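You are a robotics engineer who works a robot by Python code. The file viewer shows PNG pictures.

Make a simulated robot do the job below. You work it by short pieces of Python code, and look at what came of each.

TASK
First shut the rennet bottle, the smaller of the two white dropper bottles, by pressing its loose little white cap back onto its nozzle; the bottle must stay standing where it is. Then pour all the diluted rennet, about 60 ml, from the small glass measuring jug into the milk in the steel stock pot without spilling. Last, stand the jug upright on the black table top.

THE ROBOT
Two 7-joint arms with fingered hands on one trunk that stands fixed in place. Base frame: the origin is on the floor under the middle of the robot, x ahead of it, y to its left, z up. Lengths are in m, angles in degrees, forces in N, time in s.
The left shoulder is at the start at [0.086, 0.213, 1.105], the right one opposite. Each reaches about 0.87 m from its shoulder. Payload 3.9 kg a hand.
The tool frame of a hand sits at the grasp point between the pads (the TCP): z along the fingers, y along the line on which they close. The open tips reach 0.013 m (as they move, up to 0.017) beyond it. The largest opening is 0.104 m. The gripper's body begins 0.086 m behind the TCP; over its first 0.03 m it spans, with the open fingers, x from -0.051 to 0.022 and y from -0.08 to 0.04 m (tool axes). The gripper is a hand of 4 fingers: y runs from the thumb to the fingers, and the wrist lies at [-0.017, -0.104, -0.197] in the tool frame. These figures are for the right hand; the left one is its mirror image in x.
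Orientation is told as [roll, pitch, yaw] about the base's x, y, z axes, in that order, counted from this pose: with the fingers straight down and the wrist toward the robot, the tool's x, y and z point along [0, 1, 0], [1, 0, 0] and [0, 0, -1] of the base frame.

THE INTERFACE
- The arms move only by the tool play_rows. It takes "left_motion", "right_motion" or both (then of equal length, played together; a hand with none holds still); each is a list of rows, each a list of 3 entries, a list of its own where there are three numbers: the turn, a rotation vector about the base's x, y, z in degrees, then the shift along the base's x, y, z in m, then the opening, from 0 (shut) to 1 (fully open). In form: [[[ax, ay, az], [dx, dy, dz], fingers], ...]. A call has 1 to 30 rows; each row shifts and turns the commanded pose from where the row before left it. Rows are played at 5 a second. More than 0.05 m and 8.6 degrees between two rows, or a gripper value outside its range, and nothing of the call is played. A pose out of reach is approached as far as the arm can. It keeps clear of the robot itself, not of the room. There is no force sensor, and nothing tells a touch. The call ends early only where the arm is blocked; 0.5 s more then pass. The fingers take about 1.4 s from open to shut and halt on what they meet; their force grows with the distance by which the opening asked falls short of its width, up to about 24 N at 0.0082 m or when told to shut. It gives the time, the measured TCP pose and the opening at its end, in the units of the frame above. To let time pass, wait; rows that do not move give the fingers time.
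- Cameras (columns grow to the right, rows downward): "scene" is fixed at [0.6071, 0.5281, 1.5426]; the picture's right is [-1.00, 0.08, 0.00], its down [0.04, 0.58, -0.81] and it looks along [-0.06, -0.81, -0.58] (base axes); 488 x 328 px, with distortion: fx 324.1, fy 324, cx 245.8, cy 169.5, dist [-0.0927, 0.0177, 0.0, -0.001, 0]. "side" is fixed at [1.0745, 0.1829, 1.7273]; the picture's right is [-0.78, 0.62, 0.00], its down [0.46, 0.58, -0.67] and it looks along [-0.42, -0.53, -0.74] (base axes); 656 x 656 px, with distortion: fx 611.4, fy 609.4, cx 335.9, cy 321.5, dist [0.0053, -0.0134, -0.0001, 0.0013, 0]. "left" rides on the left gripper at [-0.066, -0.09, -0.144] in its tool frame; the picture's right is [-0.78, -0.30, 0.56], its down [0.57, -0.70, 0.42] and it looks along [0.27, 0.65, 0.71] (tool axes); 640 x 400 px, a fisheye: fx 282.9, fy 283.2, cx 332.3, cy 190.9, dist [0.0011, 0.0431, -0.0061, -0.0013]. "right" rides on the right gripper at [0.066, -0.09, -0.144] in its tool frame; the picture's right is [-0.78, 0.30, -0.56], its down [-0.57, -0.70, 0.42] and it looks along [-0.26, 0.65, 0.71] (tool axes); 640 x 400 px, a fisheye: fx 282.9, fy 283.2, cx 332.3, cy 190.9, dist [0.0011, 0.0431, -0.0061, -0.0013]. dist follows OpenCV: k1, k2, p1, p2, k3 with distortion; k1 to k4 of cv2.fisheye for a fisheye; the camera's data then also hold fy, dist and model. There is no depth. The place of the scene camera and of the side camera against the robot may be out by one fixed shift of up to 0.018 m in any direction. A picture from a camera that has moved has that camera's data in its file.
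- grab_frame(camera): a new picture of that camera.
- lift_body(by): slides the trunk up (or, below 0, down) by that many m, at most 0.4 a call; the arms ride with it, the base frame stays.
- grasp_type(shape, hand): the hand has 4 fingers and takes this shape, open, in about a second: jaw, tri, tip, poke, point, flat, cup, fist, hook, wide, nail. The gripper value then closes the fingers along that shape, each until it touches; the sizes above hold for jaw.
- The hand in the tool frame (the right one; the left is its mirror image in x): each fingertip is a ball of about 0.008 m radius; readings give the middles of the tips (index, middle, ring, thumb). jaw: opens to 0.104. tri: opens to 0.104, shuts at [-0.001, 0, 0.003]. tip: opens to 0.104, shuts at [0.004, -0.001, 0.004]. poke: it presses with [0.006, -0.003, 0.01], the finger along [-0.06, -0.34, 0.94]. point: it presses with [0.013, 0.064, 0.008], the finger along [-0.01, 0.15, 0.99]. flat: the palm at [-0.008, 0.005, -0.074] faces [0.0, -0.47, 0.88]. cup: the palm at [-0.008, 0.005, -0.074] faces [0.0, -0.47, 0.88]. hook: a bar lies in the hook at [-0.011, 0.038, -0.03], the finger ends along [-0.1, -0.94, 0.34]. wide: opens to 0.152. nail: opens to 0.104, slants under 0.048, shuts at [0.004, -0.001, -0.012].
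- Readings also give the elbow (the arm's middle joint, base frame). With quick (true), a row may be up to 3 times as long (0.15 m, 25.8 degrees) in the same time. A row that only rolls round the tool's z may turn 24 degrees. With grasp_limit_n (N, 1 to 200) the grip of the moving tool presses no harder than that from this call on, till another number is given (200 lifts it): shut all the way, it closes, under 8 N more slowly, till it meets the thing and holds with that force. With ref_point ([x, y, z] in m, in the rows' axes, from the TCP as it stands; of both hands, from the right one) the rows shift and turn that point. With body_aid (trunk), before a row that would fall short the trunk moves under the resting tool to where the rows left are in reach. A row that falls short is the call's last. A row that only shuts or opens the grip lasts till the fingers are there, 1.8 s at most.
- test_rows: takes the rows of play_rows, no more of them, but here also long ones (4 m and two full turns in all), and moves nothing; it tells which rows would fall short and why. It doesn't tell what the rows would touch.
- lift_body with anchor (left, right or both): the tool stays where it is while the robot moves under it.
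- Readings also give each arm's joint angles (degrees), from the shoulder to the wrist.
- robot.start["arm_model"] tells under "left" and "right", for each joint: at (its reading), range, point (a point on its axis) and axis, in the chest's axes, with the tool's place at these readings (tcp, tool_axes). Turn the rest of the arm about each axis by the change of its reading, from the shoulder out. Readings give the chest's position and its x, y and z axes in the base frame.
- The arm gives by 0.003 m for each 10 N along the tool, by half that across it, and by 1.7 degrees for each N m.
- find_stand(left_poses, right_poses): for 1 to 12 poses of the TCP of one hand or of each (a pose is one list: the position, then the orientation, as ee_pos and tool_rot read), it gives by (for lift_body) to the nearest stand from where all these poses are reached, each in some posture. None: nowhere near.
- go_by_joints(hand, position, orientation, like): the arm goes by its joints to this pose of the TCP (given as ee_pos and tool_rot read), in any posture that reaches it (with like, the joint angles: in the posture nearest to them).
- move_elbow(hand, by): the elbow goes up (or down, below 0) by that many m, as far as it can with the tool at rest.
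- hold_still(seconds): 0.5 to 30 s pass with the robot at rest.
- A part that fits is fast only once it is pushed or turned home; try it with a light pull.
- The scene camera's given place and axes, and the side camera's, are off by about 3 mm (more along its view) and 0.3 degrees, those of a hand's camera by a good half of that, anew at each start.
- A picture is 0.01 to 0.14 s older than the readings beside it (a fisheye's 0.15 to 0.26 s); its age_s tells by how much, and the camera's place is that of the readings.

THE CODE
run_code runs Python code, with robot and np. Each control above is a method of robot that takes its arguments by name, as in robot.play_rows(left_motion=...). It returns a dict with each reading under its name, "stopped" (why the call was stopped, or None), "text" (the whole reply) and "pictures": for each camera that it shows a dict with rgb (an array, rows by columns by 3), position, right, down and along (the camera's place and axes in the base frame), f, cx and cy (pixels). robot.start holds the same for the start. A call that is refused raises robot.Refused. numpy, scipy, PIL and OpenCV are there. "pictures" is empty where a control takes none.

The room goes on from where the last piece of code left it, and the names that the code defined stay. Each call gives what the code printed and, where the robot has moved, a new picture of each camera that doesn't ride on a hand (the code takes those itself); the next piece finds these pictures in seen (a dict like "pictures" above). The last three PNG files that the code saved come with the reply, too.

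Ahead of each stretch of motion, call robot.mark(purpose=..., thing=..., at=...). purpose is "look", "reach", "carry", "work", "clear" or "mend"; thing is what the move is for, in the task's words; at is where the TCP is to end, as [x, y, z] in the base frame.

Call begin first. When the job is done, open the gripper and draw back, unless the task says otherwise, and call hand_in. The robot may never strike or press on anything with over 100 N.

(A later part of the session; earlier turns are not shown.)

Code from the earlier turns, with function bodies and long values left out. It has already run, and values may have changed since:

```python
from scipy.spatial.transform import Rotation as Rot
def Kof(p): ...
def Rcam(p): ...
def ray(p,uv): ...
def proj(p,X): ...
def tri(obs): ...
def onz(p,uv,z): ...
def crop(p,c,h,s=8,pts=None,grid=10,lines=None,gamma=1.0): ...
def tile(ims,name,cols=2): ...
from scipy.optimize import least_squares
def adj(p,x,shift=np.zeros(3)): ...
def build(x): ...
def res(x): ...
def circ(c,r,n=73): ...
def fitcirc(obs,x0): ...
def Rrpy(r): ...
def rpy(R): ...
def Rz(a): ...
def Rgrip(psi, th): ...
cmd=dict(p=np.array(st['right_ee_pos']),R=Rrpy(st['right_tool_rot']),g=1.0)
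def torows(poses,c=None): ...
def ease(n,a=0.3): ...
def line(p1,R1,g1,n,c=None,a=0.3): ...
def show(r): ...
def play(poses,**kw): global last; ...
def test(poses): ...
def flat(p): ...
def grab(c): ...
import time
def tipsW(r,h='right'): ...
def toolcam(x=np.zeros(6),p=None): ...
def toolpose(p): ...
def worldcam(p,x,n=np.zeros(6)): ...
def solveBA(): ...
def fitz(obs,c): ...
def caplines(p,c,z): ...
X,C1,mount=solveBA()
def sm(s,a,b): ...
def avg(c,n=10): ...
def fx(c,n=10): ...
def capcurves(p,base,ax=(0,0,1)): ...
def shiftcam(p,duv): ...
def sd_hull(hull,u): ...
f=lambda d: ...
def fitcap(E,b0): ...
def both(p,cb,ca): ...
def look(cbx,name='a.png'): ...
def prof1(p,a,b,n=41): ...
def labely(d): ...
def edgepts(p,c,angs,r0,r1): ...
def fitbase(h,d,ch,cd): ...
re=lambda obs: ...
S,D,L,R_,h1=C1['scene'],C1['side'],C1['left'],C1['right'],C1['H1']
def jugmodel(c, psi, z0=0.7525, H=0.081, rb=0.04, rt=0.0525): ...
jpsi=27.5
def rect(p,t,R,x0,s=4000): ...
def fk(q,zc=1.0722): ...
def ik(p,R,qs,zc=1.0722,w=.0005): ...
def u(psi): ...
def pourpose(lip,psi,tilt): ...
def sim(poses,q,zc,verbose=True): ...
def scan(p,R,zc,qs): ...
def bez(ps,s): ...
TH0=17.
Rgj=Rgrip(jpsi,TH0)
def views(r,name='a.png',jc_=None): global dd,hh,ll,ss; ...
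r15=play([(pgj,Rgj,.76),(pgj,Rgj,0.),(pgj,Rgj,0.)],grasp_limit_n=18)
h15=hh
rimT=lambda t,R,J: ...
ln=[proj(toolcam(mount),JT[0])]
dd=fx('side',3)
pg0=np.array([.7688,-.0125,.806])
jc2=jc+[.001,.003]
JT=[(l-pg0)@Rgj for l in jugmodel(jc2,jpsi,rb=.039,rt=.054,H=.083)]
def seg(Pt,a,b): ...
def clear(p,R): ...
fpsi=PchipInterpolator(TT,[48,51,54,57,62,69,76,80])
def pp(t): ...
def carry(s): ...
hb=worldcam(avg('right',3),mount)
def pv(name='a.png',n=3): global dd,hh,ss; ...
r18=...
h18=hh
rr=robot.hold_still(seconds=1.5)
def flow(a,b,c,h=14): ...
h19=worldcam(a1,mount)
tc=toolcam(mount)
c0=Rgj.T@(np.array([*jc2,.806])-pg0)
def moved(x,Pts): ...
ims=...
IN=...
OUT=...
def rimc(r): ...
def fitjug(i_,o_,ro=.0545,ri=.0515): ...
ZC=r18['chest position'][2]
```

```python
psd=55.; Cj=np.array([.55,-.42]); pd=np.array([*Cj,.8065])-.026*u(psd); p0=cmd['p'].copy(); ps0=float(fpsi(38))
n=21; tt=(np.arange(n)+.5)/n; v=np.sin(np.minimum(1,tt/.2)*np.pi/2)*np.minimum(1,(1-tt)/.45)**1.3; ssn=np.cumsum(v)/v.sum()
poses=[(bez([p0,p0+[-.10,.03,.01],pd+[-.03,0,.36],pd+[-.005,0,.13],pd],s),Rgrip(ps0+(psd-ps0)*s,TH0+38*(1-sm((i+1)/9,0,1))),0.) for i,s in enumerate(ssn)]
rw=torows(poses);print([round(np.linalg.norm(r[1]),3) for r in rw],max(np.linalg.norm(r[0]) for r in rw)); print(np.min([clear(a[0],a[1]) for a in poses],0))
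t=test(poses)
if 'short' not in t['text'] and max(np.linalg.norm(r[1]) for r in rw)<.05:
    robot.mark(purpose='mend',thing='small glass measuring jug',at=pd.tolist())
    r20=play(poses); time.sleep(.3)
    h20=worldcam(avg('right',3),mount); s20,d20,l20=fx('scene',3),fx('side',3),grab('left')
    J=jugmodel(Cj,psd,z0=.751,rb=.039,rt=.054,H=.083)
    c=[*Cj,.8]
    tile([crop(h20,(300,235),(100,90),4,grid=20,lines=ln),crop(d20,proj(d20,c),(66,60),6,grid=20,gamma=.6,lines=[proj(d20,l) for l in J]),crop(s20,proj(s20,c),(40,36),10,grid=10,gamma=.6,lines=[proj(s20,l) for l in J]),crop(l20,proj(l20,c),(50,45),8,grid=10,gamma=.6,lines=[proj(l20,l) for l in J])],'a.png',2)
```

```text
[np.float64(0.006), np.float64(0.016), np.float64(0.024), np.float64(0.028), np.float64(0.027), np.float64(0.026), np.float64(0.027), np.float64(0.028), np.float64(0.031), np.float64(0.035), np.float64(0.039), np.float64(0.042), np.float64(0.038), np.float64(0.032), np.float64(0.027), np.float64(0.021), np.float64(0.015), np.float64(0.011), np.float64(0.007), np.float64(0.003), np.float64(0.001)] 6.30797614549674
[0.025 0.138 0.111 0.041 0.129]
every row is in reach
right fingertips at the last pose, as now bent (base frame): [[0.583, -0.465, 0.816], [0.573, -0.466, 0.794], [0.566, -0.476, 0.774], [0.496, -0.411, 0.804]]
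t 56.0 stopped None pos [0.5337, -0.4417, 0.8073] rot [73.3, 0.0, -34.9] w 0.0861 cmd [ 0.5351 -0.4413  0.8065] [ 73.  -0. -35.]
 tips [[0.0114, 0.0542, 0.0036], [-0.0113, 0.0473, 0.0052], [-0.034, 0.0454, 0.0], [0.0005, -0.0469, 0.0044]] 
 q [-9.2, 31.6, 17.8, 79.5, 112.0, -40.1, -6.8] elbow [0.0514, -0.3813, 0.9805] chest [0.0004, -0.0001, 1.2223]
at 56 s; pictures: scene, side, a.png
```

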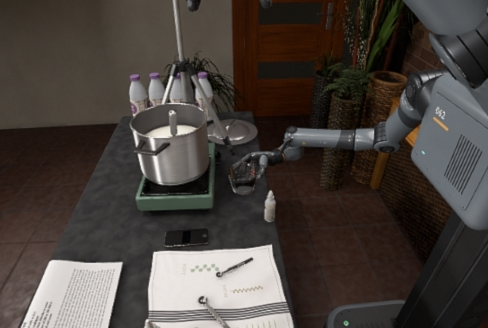

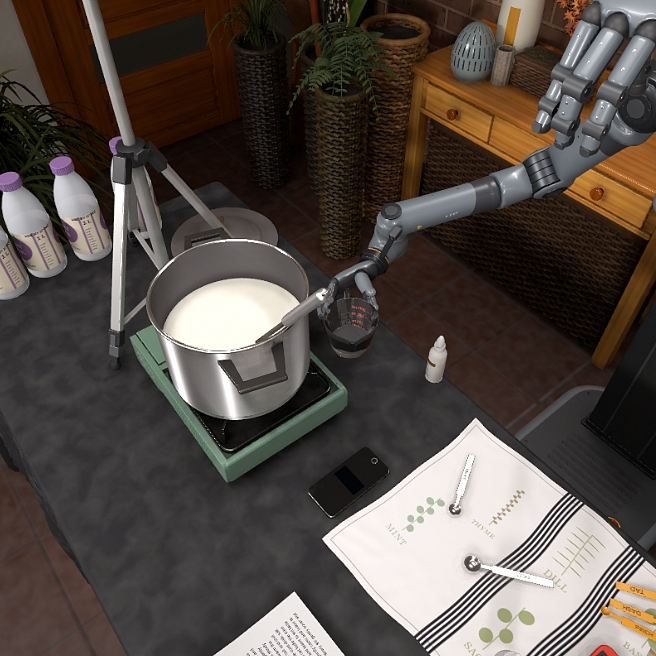

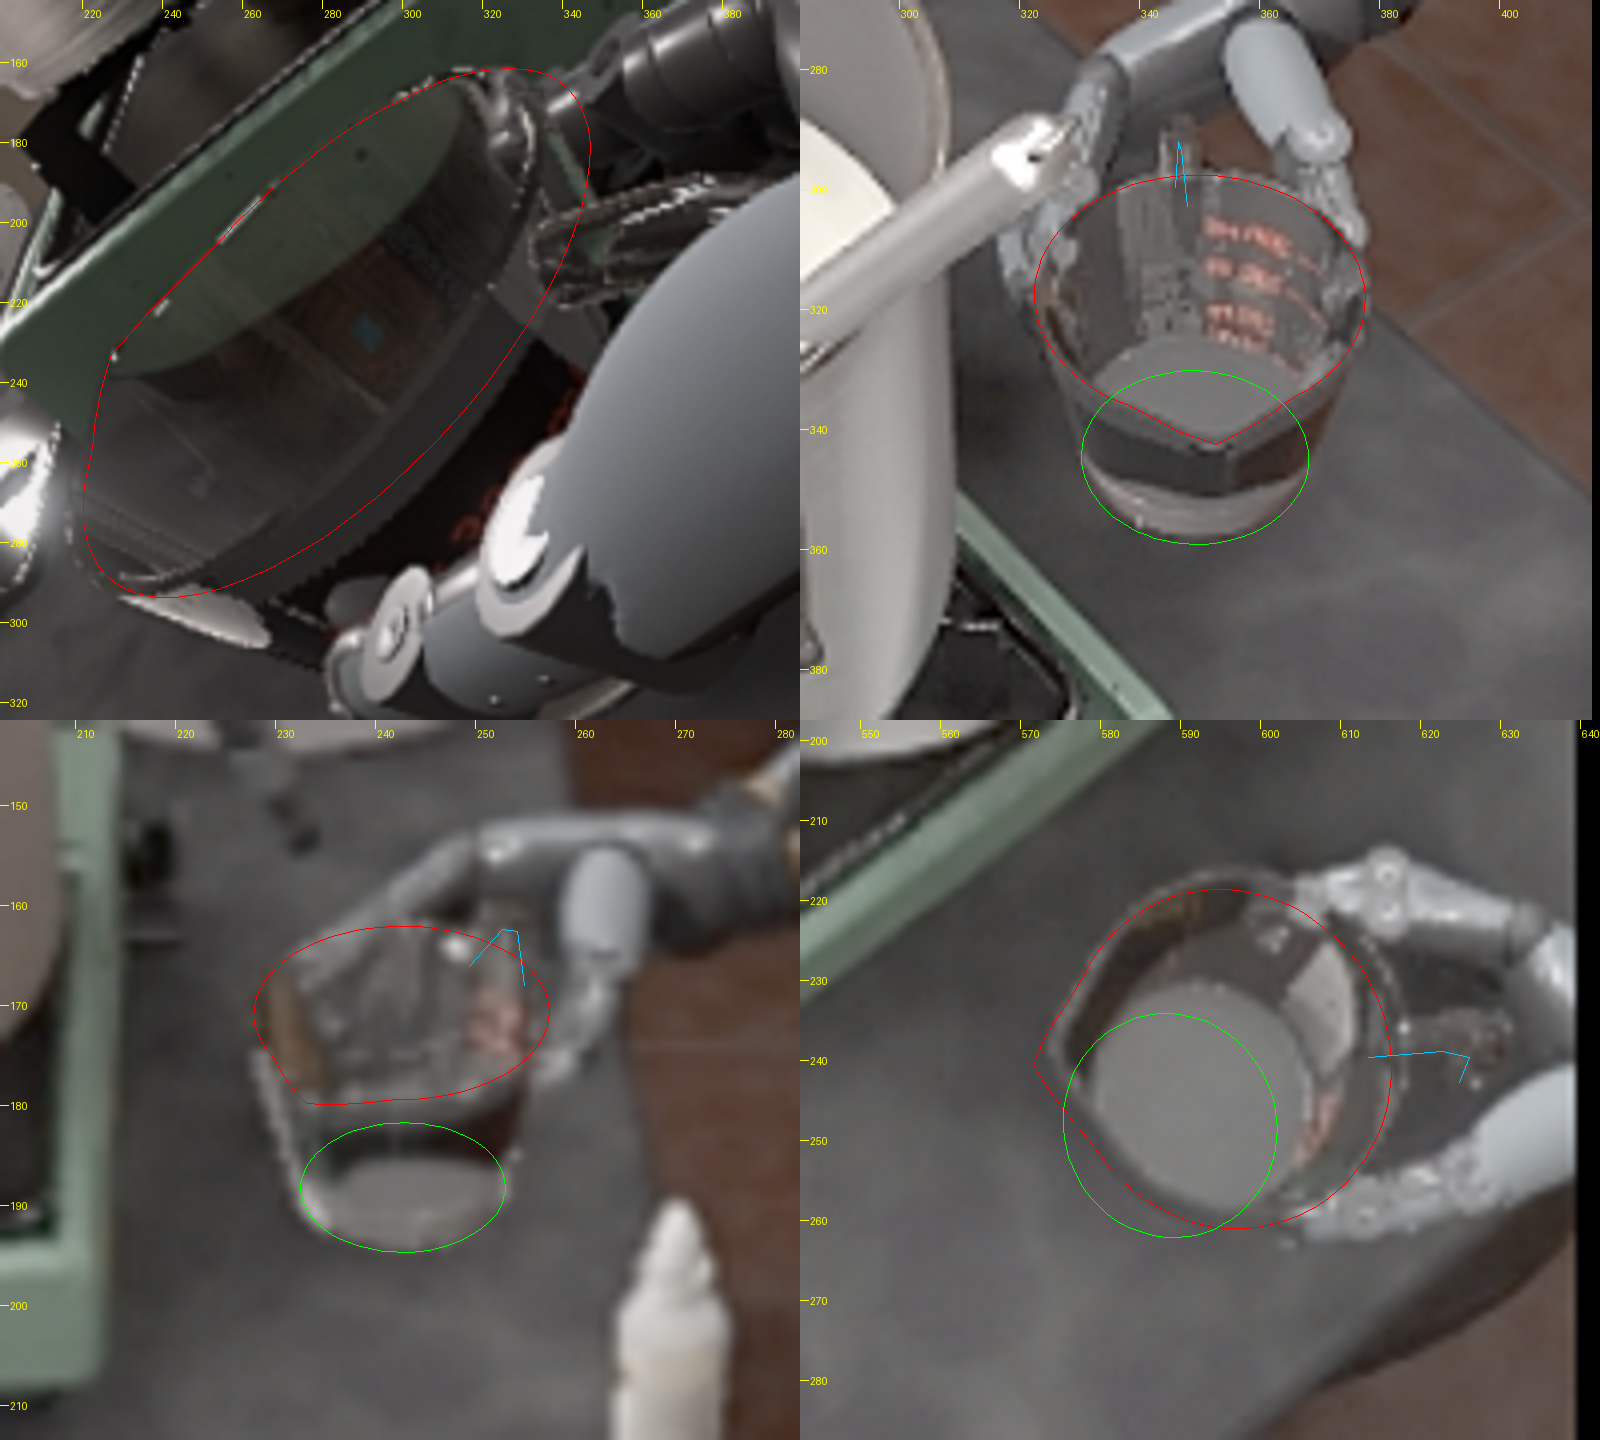

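```python
tile([crop(h20,(320,190),40,7,grid=10,gamma=.55),crop(h20,(250,265),40,7,grid=10,gamma=.5),crop(h20,(300,250),40,7,grid=10,gamma=.45),crop(d20,(349,325),40,7,grid=10,gamma=.6)],'a.png',2)
print(toolpose(h20)[0],rpy(toolpose(h20)[1]))
```

```text
[ 0.5316 -0.4397  0.8069] [ 73.0922  -0.0649 -35.0766]
at 56 s; pictures: a.png
```

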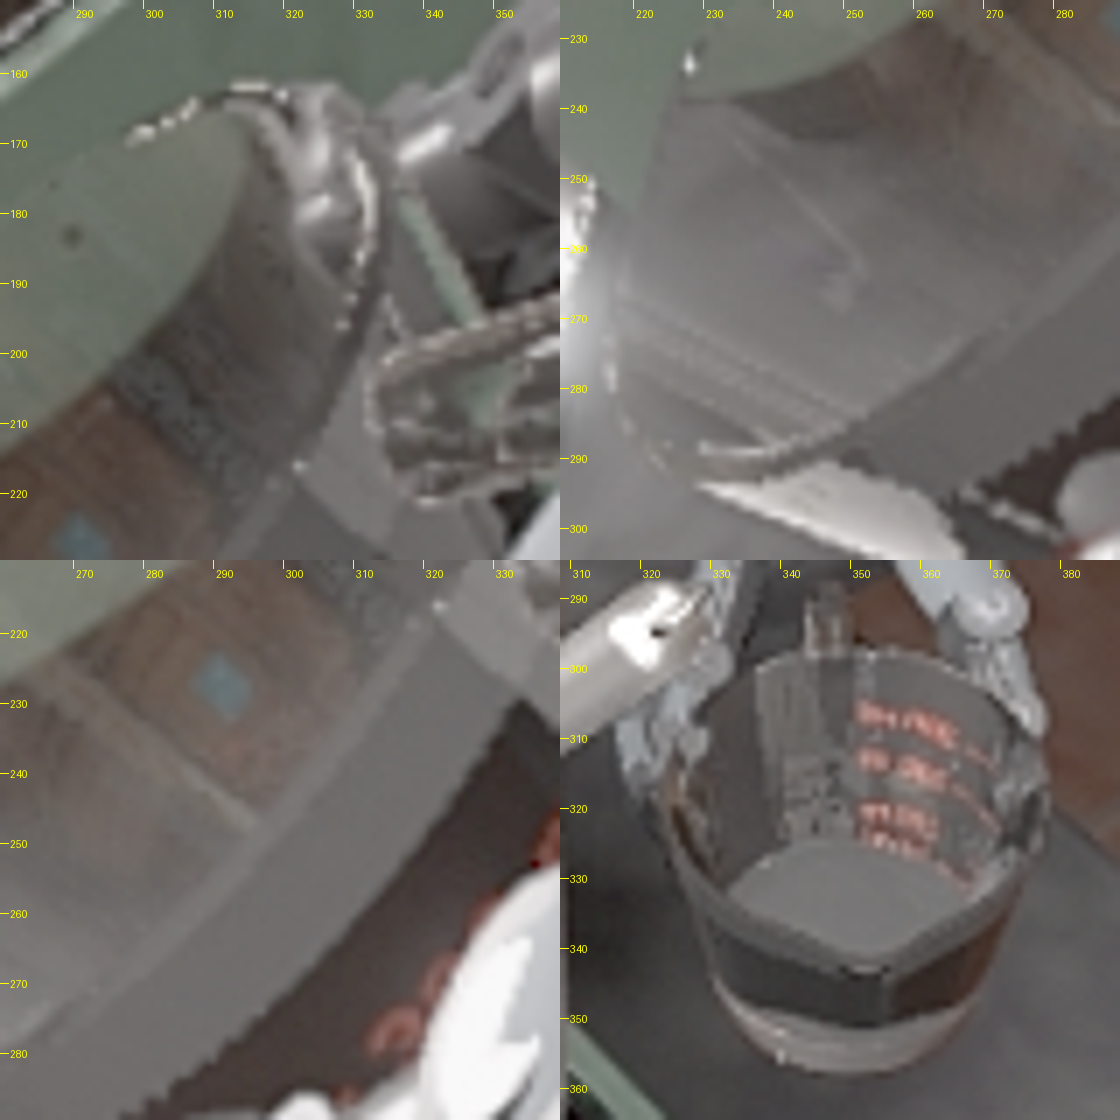

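```python
IN['20']=[(330,182),(327,197),(318,214),(308,229),(295,247),(275,267),(262,276.5),(245,286.5)]
OUT['20']=[(216,270),(216,279),(219,286.5),(225,292),(298,168),(306,164),(316,161)]
x20,sd,cst=fitjug(IN['20'],OUT['20']);print(x20,sd,cst)
t_,Rt=np.array(r20['right_ee_pos']),Rrpy(r20['right_tool_rot'])
for l in JT[:2]:
    W=t_+moved(x20,l)@Rt.T;print(W.mean(0),W[:,2].min(),W[:,2].max())
x15=fitjug(IN['15'],OUT['15'])[0]
for l in JT[:2]:
    W=np.array(r15['right_ee_pos'])+moved(x15,l)@Rrpy(r15['right_tool_rot']).T;print('on towel',W.mean(0),W[:,2].min(),W[:,2].max())
```

```text
[ 2.8  3.2  4.2 -0.  -3.1  0. ] [0.2 0.5 1.1 3.8 0.4 1.1] 3.7
[ 0.5507 -0.4192  0.8383] 0.8351708088790761 0.8409839314847541
[ 0.5477 -0.4234  0.7554] 0.7535399934944231 0.757350275538481
on towel [ 0.7872 -0.0008  0.8367] 0.8362159346349016 0.8370632768819969
on towel [ 0.7858 -0.0017  0.7537] 0.7533876714287135 0.7539561589788008
at 56 s; pictures: none, as the robot has not moved
```

```python
Cj=np.array([.5485,-.4225]); cj3=np.array([*Cj,.80])
R1=Rgrip(psd,TH0-2.7); p1=cj3+R1@cmd['R'].T@(cmd['p']-cj3)+[0,0,-.0042]
poses=line(p1,R1,0,3)+[(p1,R1,0),(p1,R1,.78)]
robot.mark(purpose='mend',thing='small glass measuring jug',at=p1.tolist())
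r21=play(poses); time.sleep(.4)
def v4(Cj,psi,name='a.png'):
    global hh,ss,dd,ll
    hh=worldcam(avg('right',3),mount); ss,dd,ll=fx('scene',3),fx('side',3),avg('left',3)
    J=jugmodel(Cj,psi,z0=.751,rb=.037,rt=.054,H=.083);c=[*Cj,.8]
    tile([crop(hh,(300,235),(100,90),4,grid=20,gamma=.6,lines=[proj(hh,J[0])]),crop(dd,proj(dd,c)+[0,-10],(57,51),7,grid=20,gamma=.6,lines=[proj(dd,l) for l in J]),crop(ss,proj(ss,c),(40,36),10,grid=10,gamma=.6,lines=[proj(ss,l) for l in J]),crop(ll,proj(ll,c)+[8,0],(40,36),10,grid=10,gamma=.6,lines=[proj(ll,l) for l in J])],name,2)
v4(Cj,psd)
```

```text
t 59.0 stopped None pos [0.5339, -0.4404, 0.8007] rot [75.5, 0.1, -34.9] w 0.1165 cmd [ 0.5349 -0.4415  0.8012] [ 75.7   0.  -35. ]
 tips [[0.0135, 0.0659, -0.0019], [-0.0115, 0.0668, 0.0003], [-0.0361, 0.0669, -0.0036], [-0.0002, -0.067, -0.0024]] 
 q [-7.2, 29.8, 19.8, 75.4, 114.2, -43.3, -10.4] elbow [0.058, -0.3736, 0.9747] chest [0.0005, 0.0002, 1.2223]
at 59 s; pictures: scene, side, a.png
```

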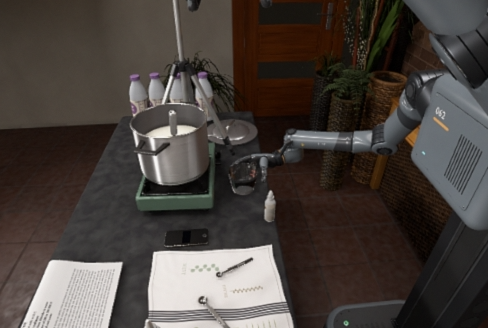

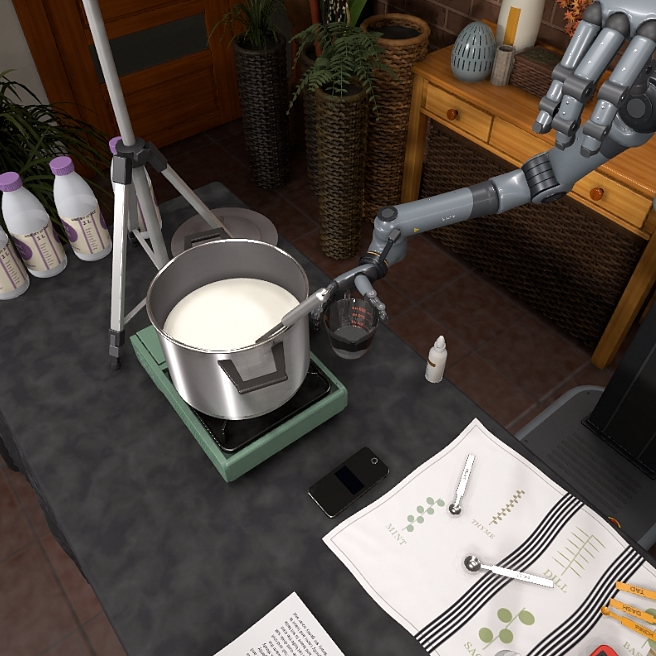

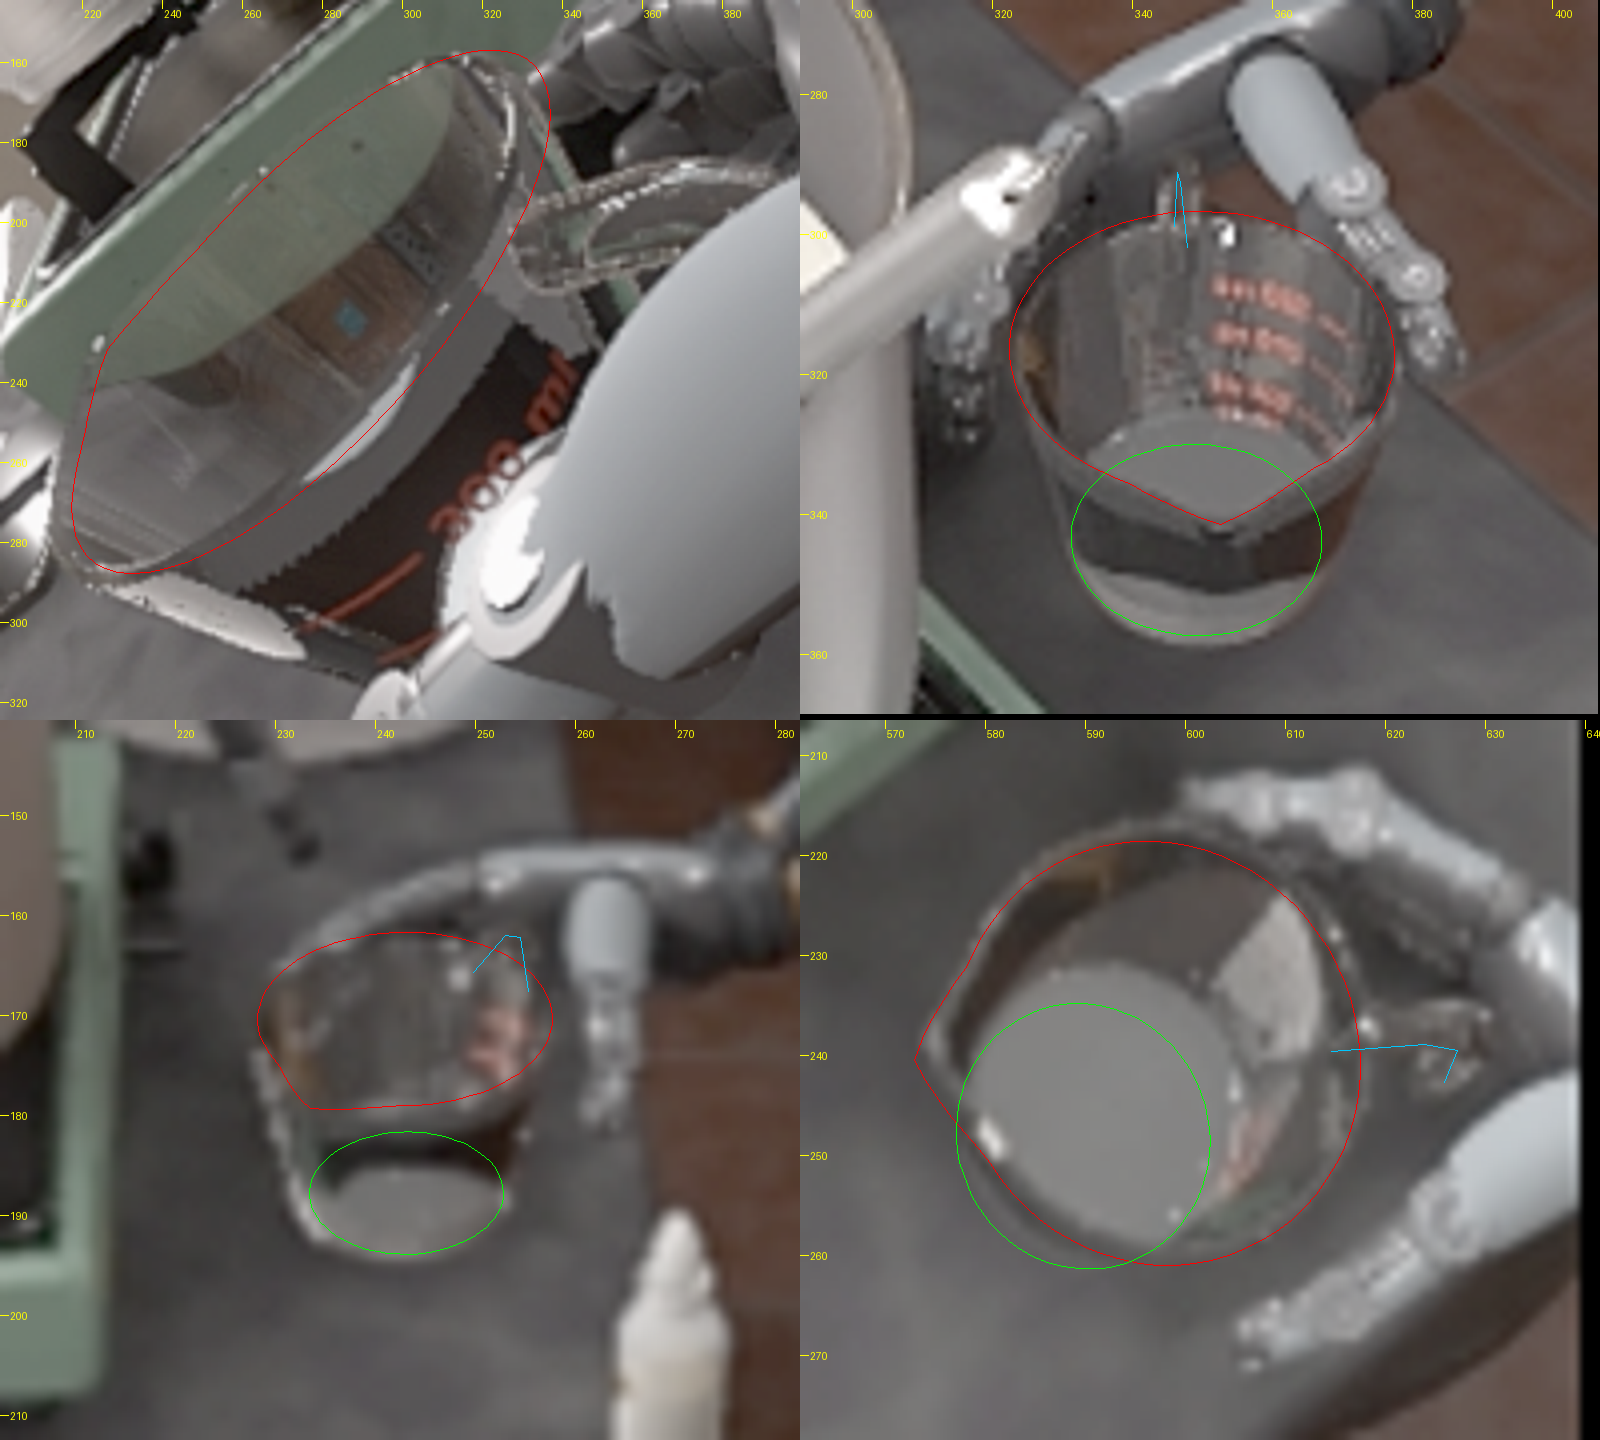

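```python
E=[(hh,q,.0515) for q in[(326,178),(323,193),(310,218),(295,238),(275,261),(250,279),(238,284)]]+[(hh,q,.0545) for q in[(213,268),(214,279),(219,288),(298,163),(311,159)]]
f=lambda x:np.array([sd_hull(proj(p,circ(x/1000,r,181)),q) for p,q,r in E]+[(x[2]-834.5)/1.5])
s=least_squares(f,[550,-419,834.],jac=lambda x:np.array([(f(x+e)-f(x-e))/.2 for e in np.eye(3)*.1]).T);print(s.x,s.fun.round(1))
print('in tool',toolpose(hh)[1].T@(s.x/1000-toolpose(hh)[0]),toolpose(hh)[0])
print('side',fitcirc([(dd,q) for q in[(322.5,317),(349,297.5),(378,319),(370,303.5),(331,302.5),(373,330),(328,330)]]+[(ss,q) for q in[(228.3,171),(256.5,171),(243,162.2)]],[.55,-.42,.834,.054])[0])
print('root',onz(hh,(326,207),.8265),onz(dd,(346.5,298.5),.829),'knee',onz(dd,(347,290),.826),'spout',onz(dd,(352.5,343),.834),onz(hh,(224,230),.834))
```

```text
[ 549.6355 -418.407   834.9878] [ 0.7  0.1  0.2  0.4 -0.9 -0.5 -0.2 -0.   0.8 -0.1 -1.  -0.4  0.3]
in tool [0.0414 0.0026 0.0184] [ 0.5314 -0.44    0.7996]
side [ 0.5504 -0.4194  0.835   0.0538]
root [ 0.5252 -0.4585  0.8265] [ 0.5196 -0.4682  0.829 ] knee [ 0.5013 -0.4888  0.826 ] spout [ 0.5885 -0.3663  0.834 ] [ 0.594  -0.3642  0.834 ]
at 59 s; pictures: none, as the robot has not moved
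```

```python
Cc=cmd['p'][:2]+.0275*u(psd)[:2]-.002*u(psd+90)[:2]; print(Cc)
TH1=20.; ph1=58.5; R2=Rgrip(ph1,TH1); p2=np.array([*Cc,.8105])-.012*u(ph1)
robot.mark(purpose='mend',thing='small glass measuring jug',at=p2.tolist())
r22=play(line(p2,R2,.78,5)); time.sleep(.4)
Cj=np.array([.5504,-.4194]); v4(Cj,psd)
```

```text
[ 0.5523 -0.4201]
t 60.4 stopped None pos [0.5453, -0.4294, 0.8112] rot [70.2, 0.1, -31.4] w 0.1165 cmd [ 0.5461 -0.4304  0.8105] [ 70.   -0.  -31.5]
 tips [[0.0135, 0.0659, -0.0019], [-0.0115, 0.0668, 0.0003], [-0.0361, 0.0669, -0.0036], [-0.0002, -0.067, -0.0024]] 
 q [-7.5, 34.2, 14.8, 79.9, 109.0, -40.2, -4.2] elbow [0.0597, -0.3929, 0.9867] chest [0.0005, 0.0001, 1.2223]
at 60 s; pictures: scene, side, a.png
```

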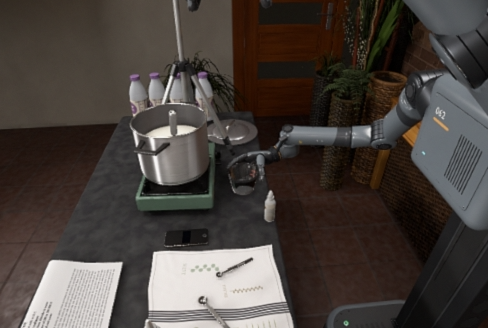

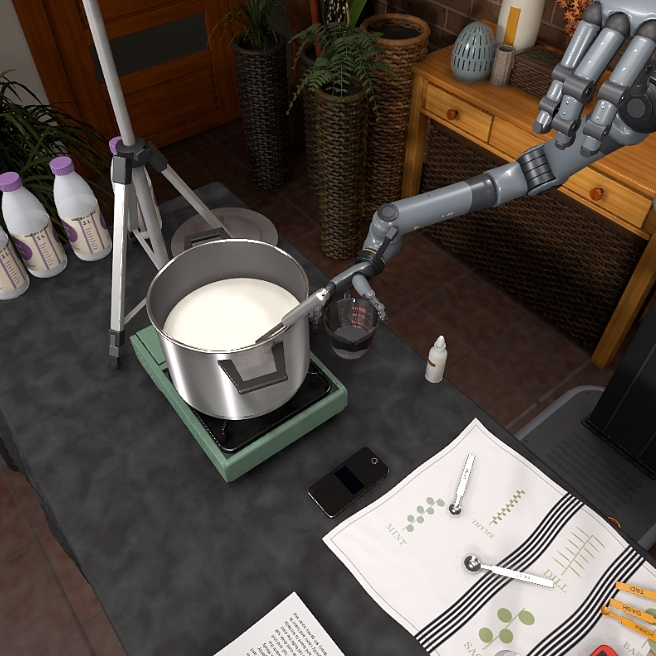

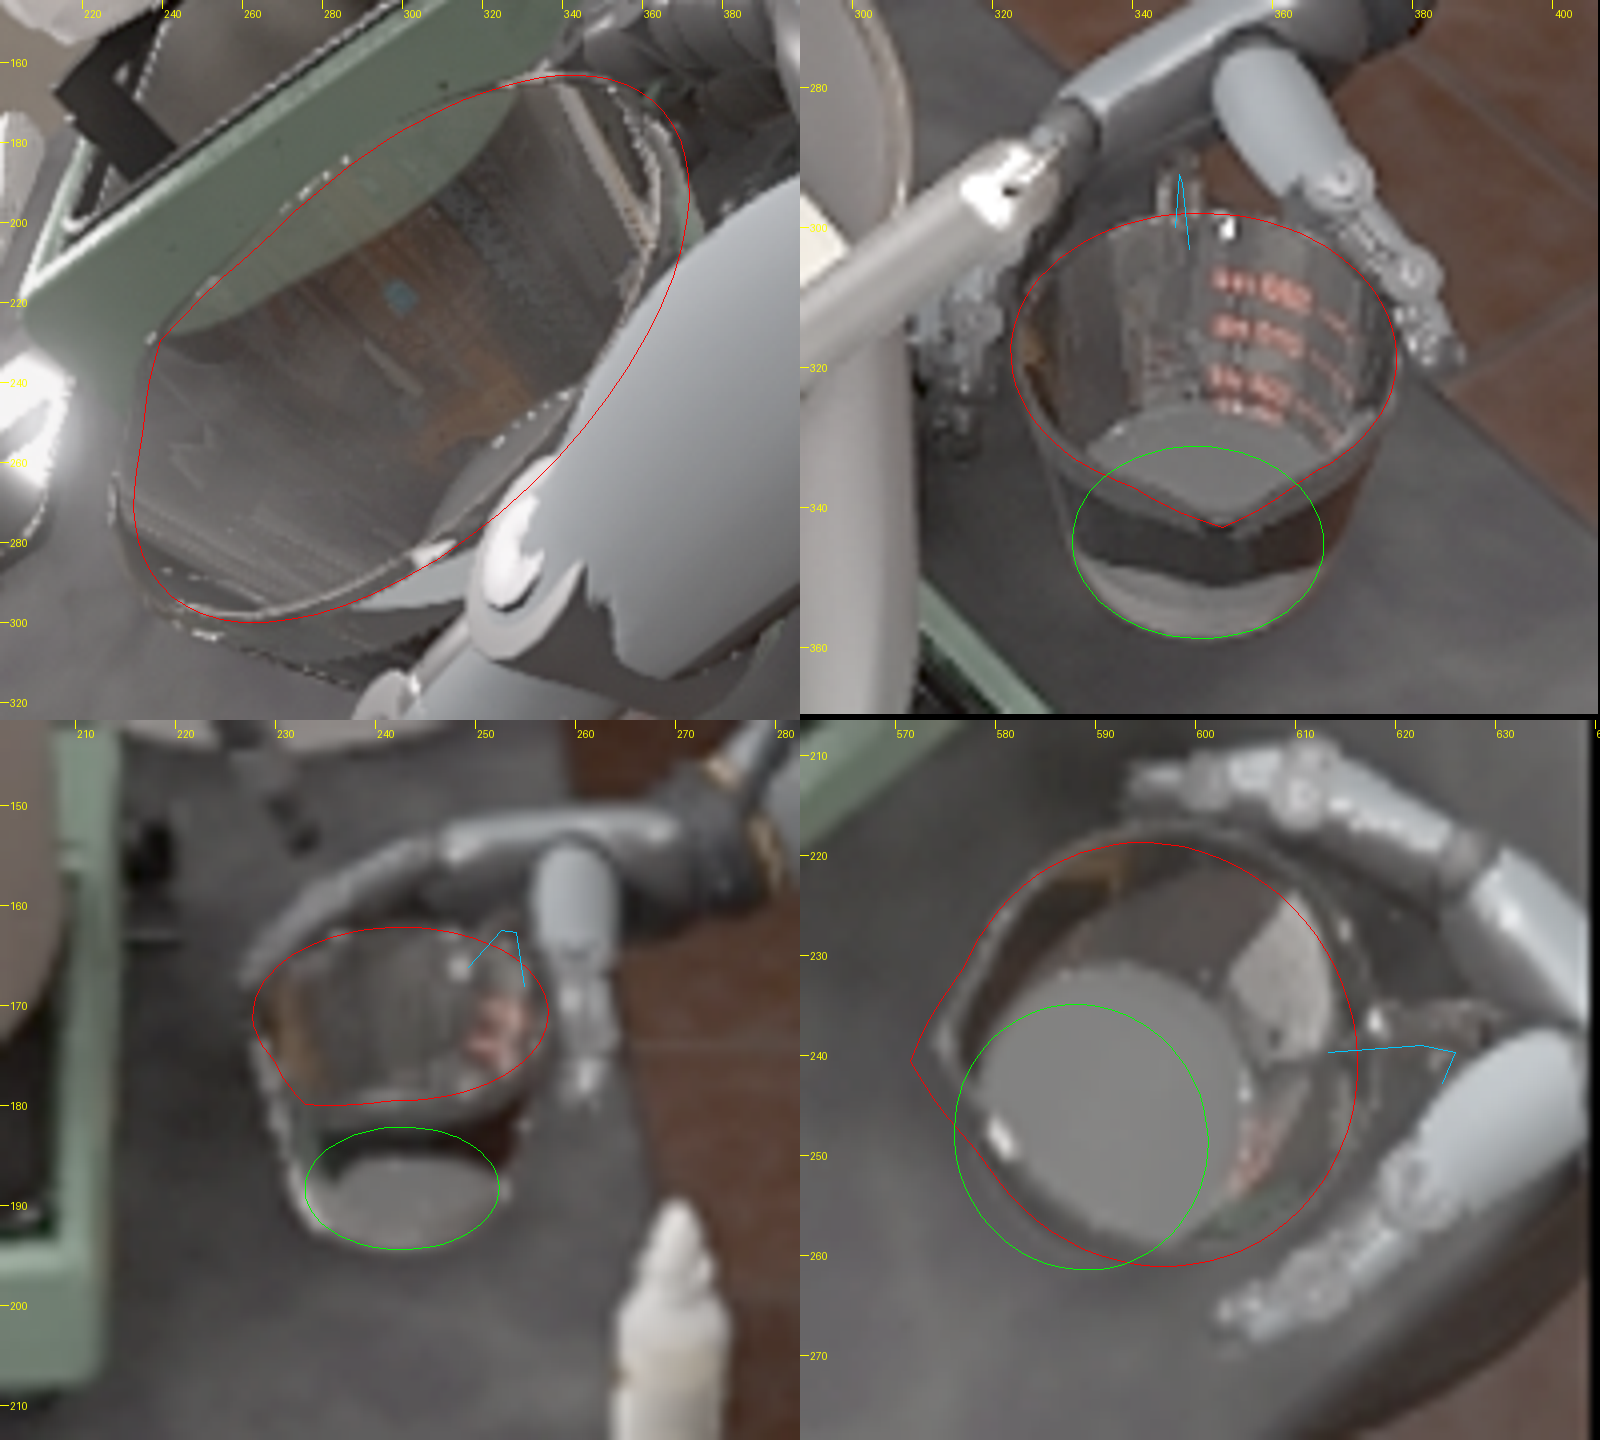

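```python
ph1=57.; R2=Rgrip(ph1,TH1); p2=np.array([*Cc,.8095])-.009*u(ph1)
robot.mark(purpose='mend',thing='small glass measuring jug',at=p2.tolist())
r23=play(line(p2,R2,.76,2)+[(p2,R2,0),(p2,R2,0)],grasp_limit_n=22); time.sleep(.6)
v4(Cj,psd); h23,d23=hh,dd
```

```text
t 62.7 stopped None pos [0.5458, -0.4286, 0.8099] rot [69.8, -0.1, -32.8] w 0.0997 cmd [ 0.5474 -0.4277  0.8095] [ 70.   0. -33.]
 tips [[0.0123, 0.06, 0.0026], [-0.0116, 0.05, 0.0041], [-0.0331, 0.0487, -0.0005], [-0.0002, -0.0626, 0.0012]] 
 q [-8.2, 33.7, 14.3, 81.4, 108.0, -37.9, -3.2] elbow [0.0559, -0.3899, 0.9827] chest [0.0005, -0.0001, 1.2223]
at 63 s; pictures: scene, side, a.png
```

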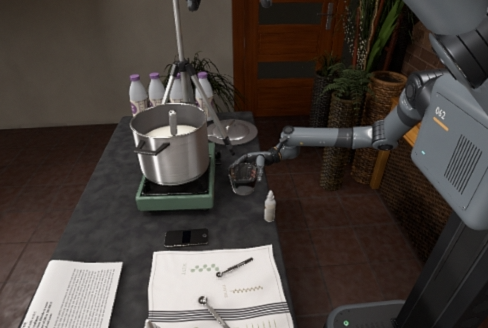

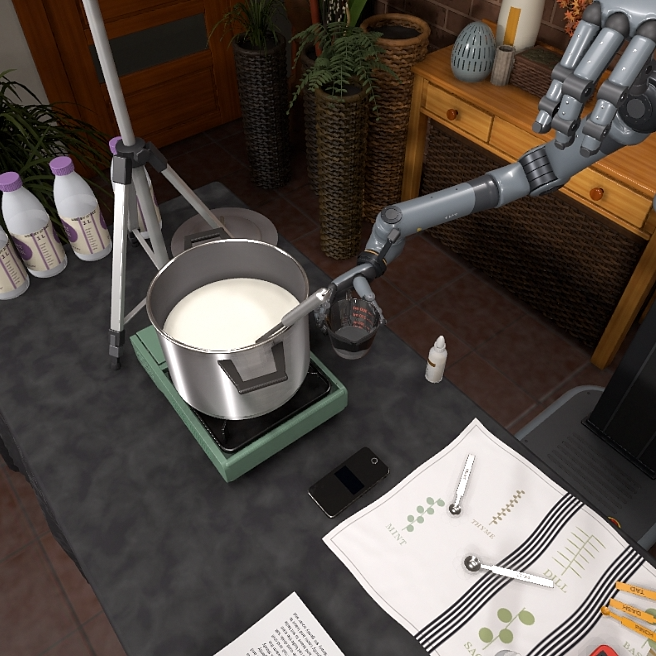

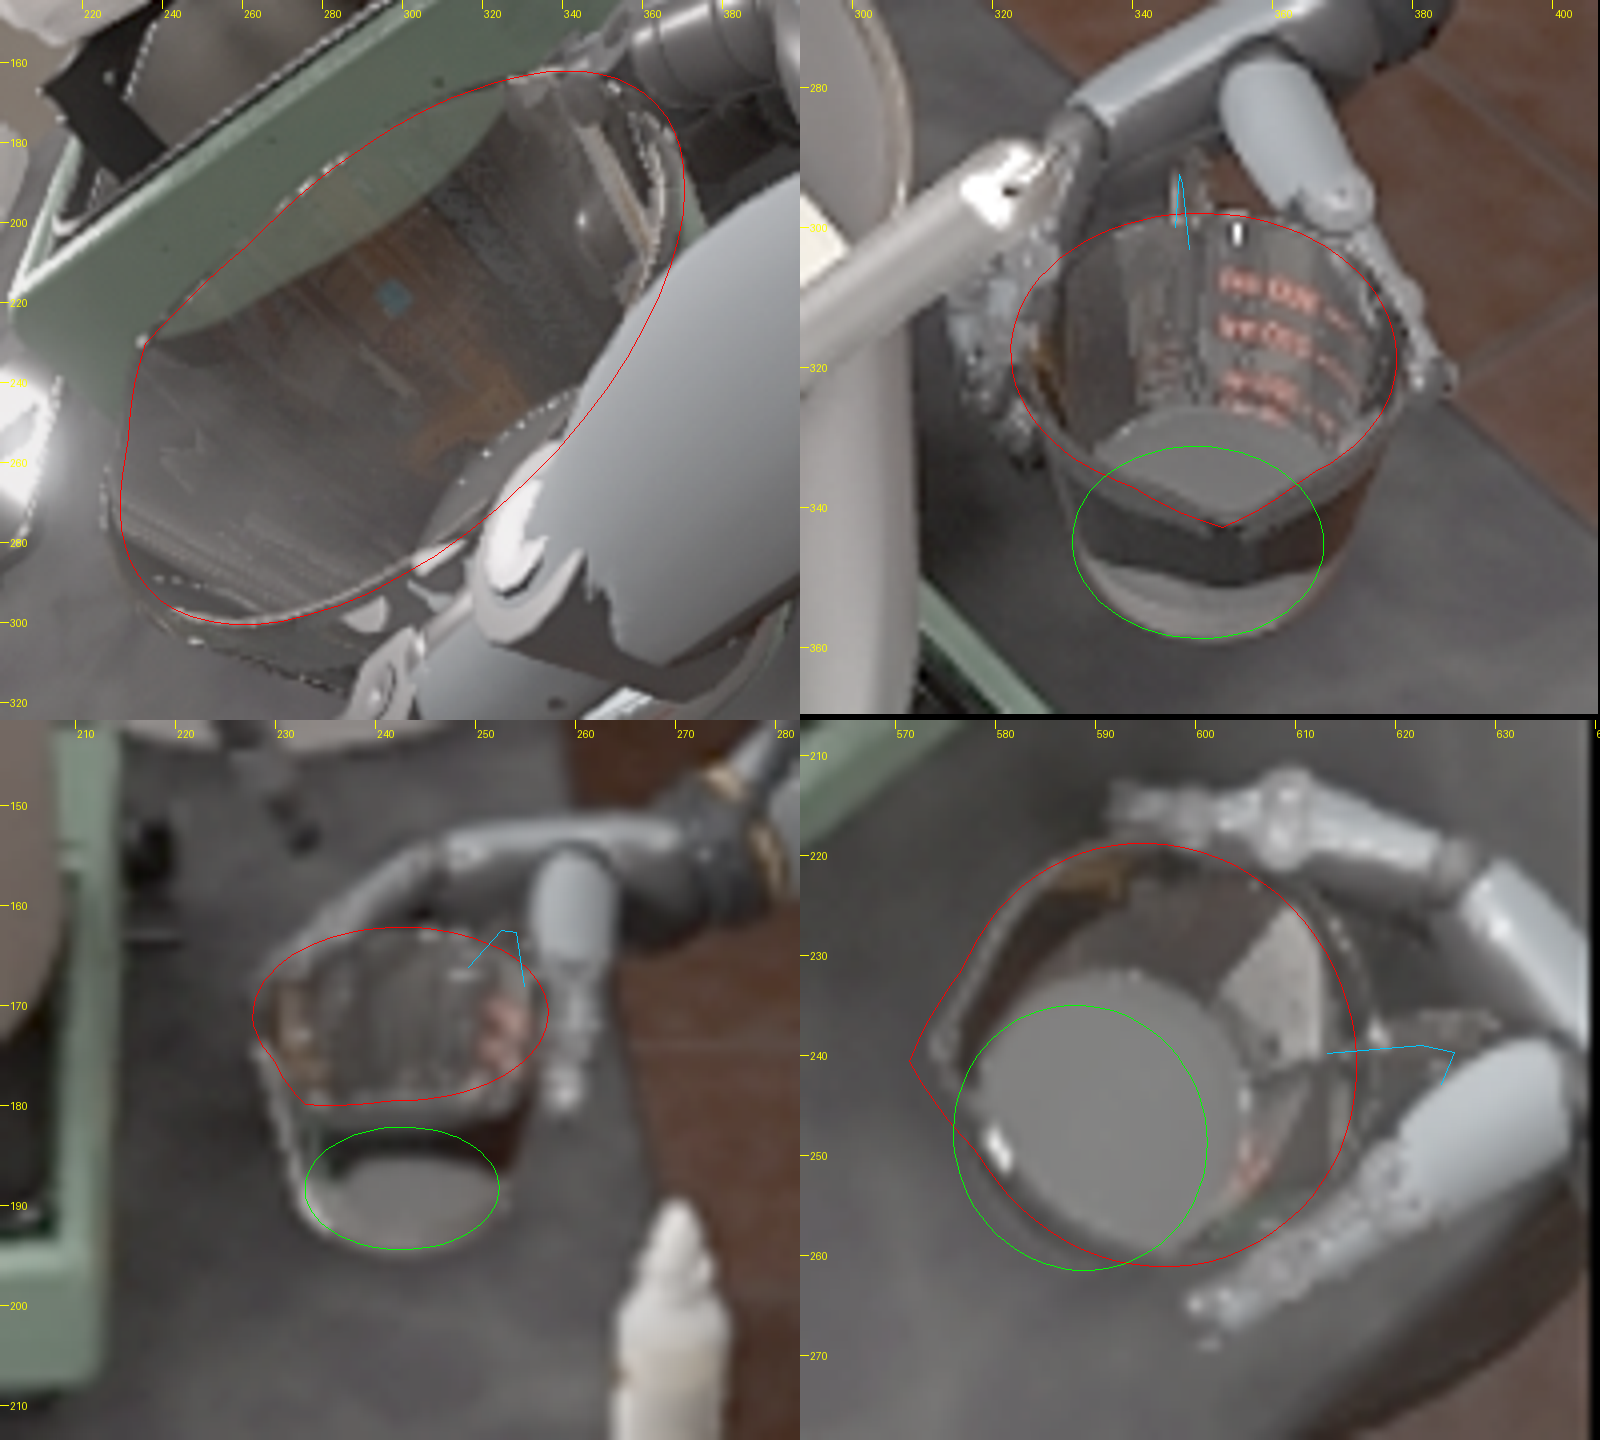

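```python
p0=cmd['p'].copy()
poses=[(p0+[0,0,.045*min(1,s*1.25)],Rgrip(ph1,TH1+32*sm(s,.12,1)),0.) for s in ease(9,.3)]
rw=torows(poses);print(max(np.linalg.norm(r[0]) for r in rw))
Cn=Cc+.0025*u(ph1+90)[:2]+.001*u(ph1)[:2]
JT2=[(l-p2)@R2 for l in jugmodel(Cn,psd,z0=.752,rb=.038,rt=.054,H=.083)]
print([round((p+JT2[1]@R.T)[:,2].min()-.752,4) for p,R,g in poses])
robot.mark(purpose='carry',thing='small glass measuring jug',at=poses[-1][0].tolist())
r24=play(poses); time.sleep(.3)
b0=avg('right',3); e0=fx('side',3)
r25=robot.hold_still(seconds=1.5); show(r25)
b1=avg('right',3); e1=fx('side',3)
ln2=[proj(tc,JT2[0])]
tile([crop(h,(300,235),(95,85),5,grid=20,gamma=.55,lines=ln2) for h in(h23,b0,b1)]+[crop(e1,(350,320),(59,53),8,grid=20,gamma=.6)],'a.png',2)
for c in[(232,285),(240,300),(362,200),(345,168),(295,310),(310,285),(400,140)]: print(c,flow(b0,b1,c,10))
```

```text
7.482108128943175
[np.float64(0.0023), np.float64(0.0083), np.float64(0.0137), np.float64(0.0173), np.float64(0.0208), np.float64(0.0255), np.float64(0.0288), np.float64(0.0283), np.float64(0.0283)]
t 64.9 stopped None pos [0.547, -0.4281, 0.8537] rot [38.1, -0.1, -32.8] w 0.0986 cmd [ 0.5474 -0.4277  0.8545] [ 38.   0. -33.]
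 tips [[0.0126, 0.0571, 0.0035], [-0.0108, 0.0484, 0.0047], [-0.0334, 0.046, -0.0003], [-0.0001, -0.0584, 0.0012]] 
 q [-13.4, 52.1, -1.6, 104.6, 47.4, -33.9, 56.0] elbow [0.037, -0.4526, 1.0437] chest [0.0009, -0.0002, 1.2225]
t 66.4 stopped None pos [0.547, -0.4282, 0.8536] rot [38.0, -0.2, -32.6] w 0.0986 cmd [ 0.5474 -0.4277  0.8545] [ 38.   0. -33.]
 tips [[0.0126, 0.0571, 0.0035], [-0.0108, 0.0484, 0.0047], [-0.0334, 0.046, -0.0003], [-0.0001, -0.0584, 0.0012]] 
 q [-13.4, 52.1, -1.6, 104.6, 47.5, -33.8, 55.9] elbow [0.037, -0.4526, 1.0437] chest [0.0008, -0.0006, 1.2227]
(232, 285) (array([-0.19, -0.12], dtype=float32), 0.968)
(240, 300) (array([-0.24, -0.12], dtype=float32), 0.961)
(362, 200) (array([0.04, 0.23], dtype=float32), 0.964)
(345, 168) (array([0.04, 0.02], dtype=float32), 0.996)
(295, 310) (array([-0.1 , -0.22], dtype=float32), 0.953)
(310, 285) (array([ 5.69, -4.95], dtype=float32), 0.914)
(400, 140) (array([0.03, 0.02], dtype=float32), 0.998)
at 66 s; pictures: scene, side, a.png
```

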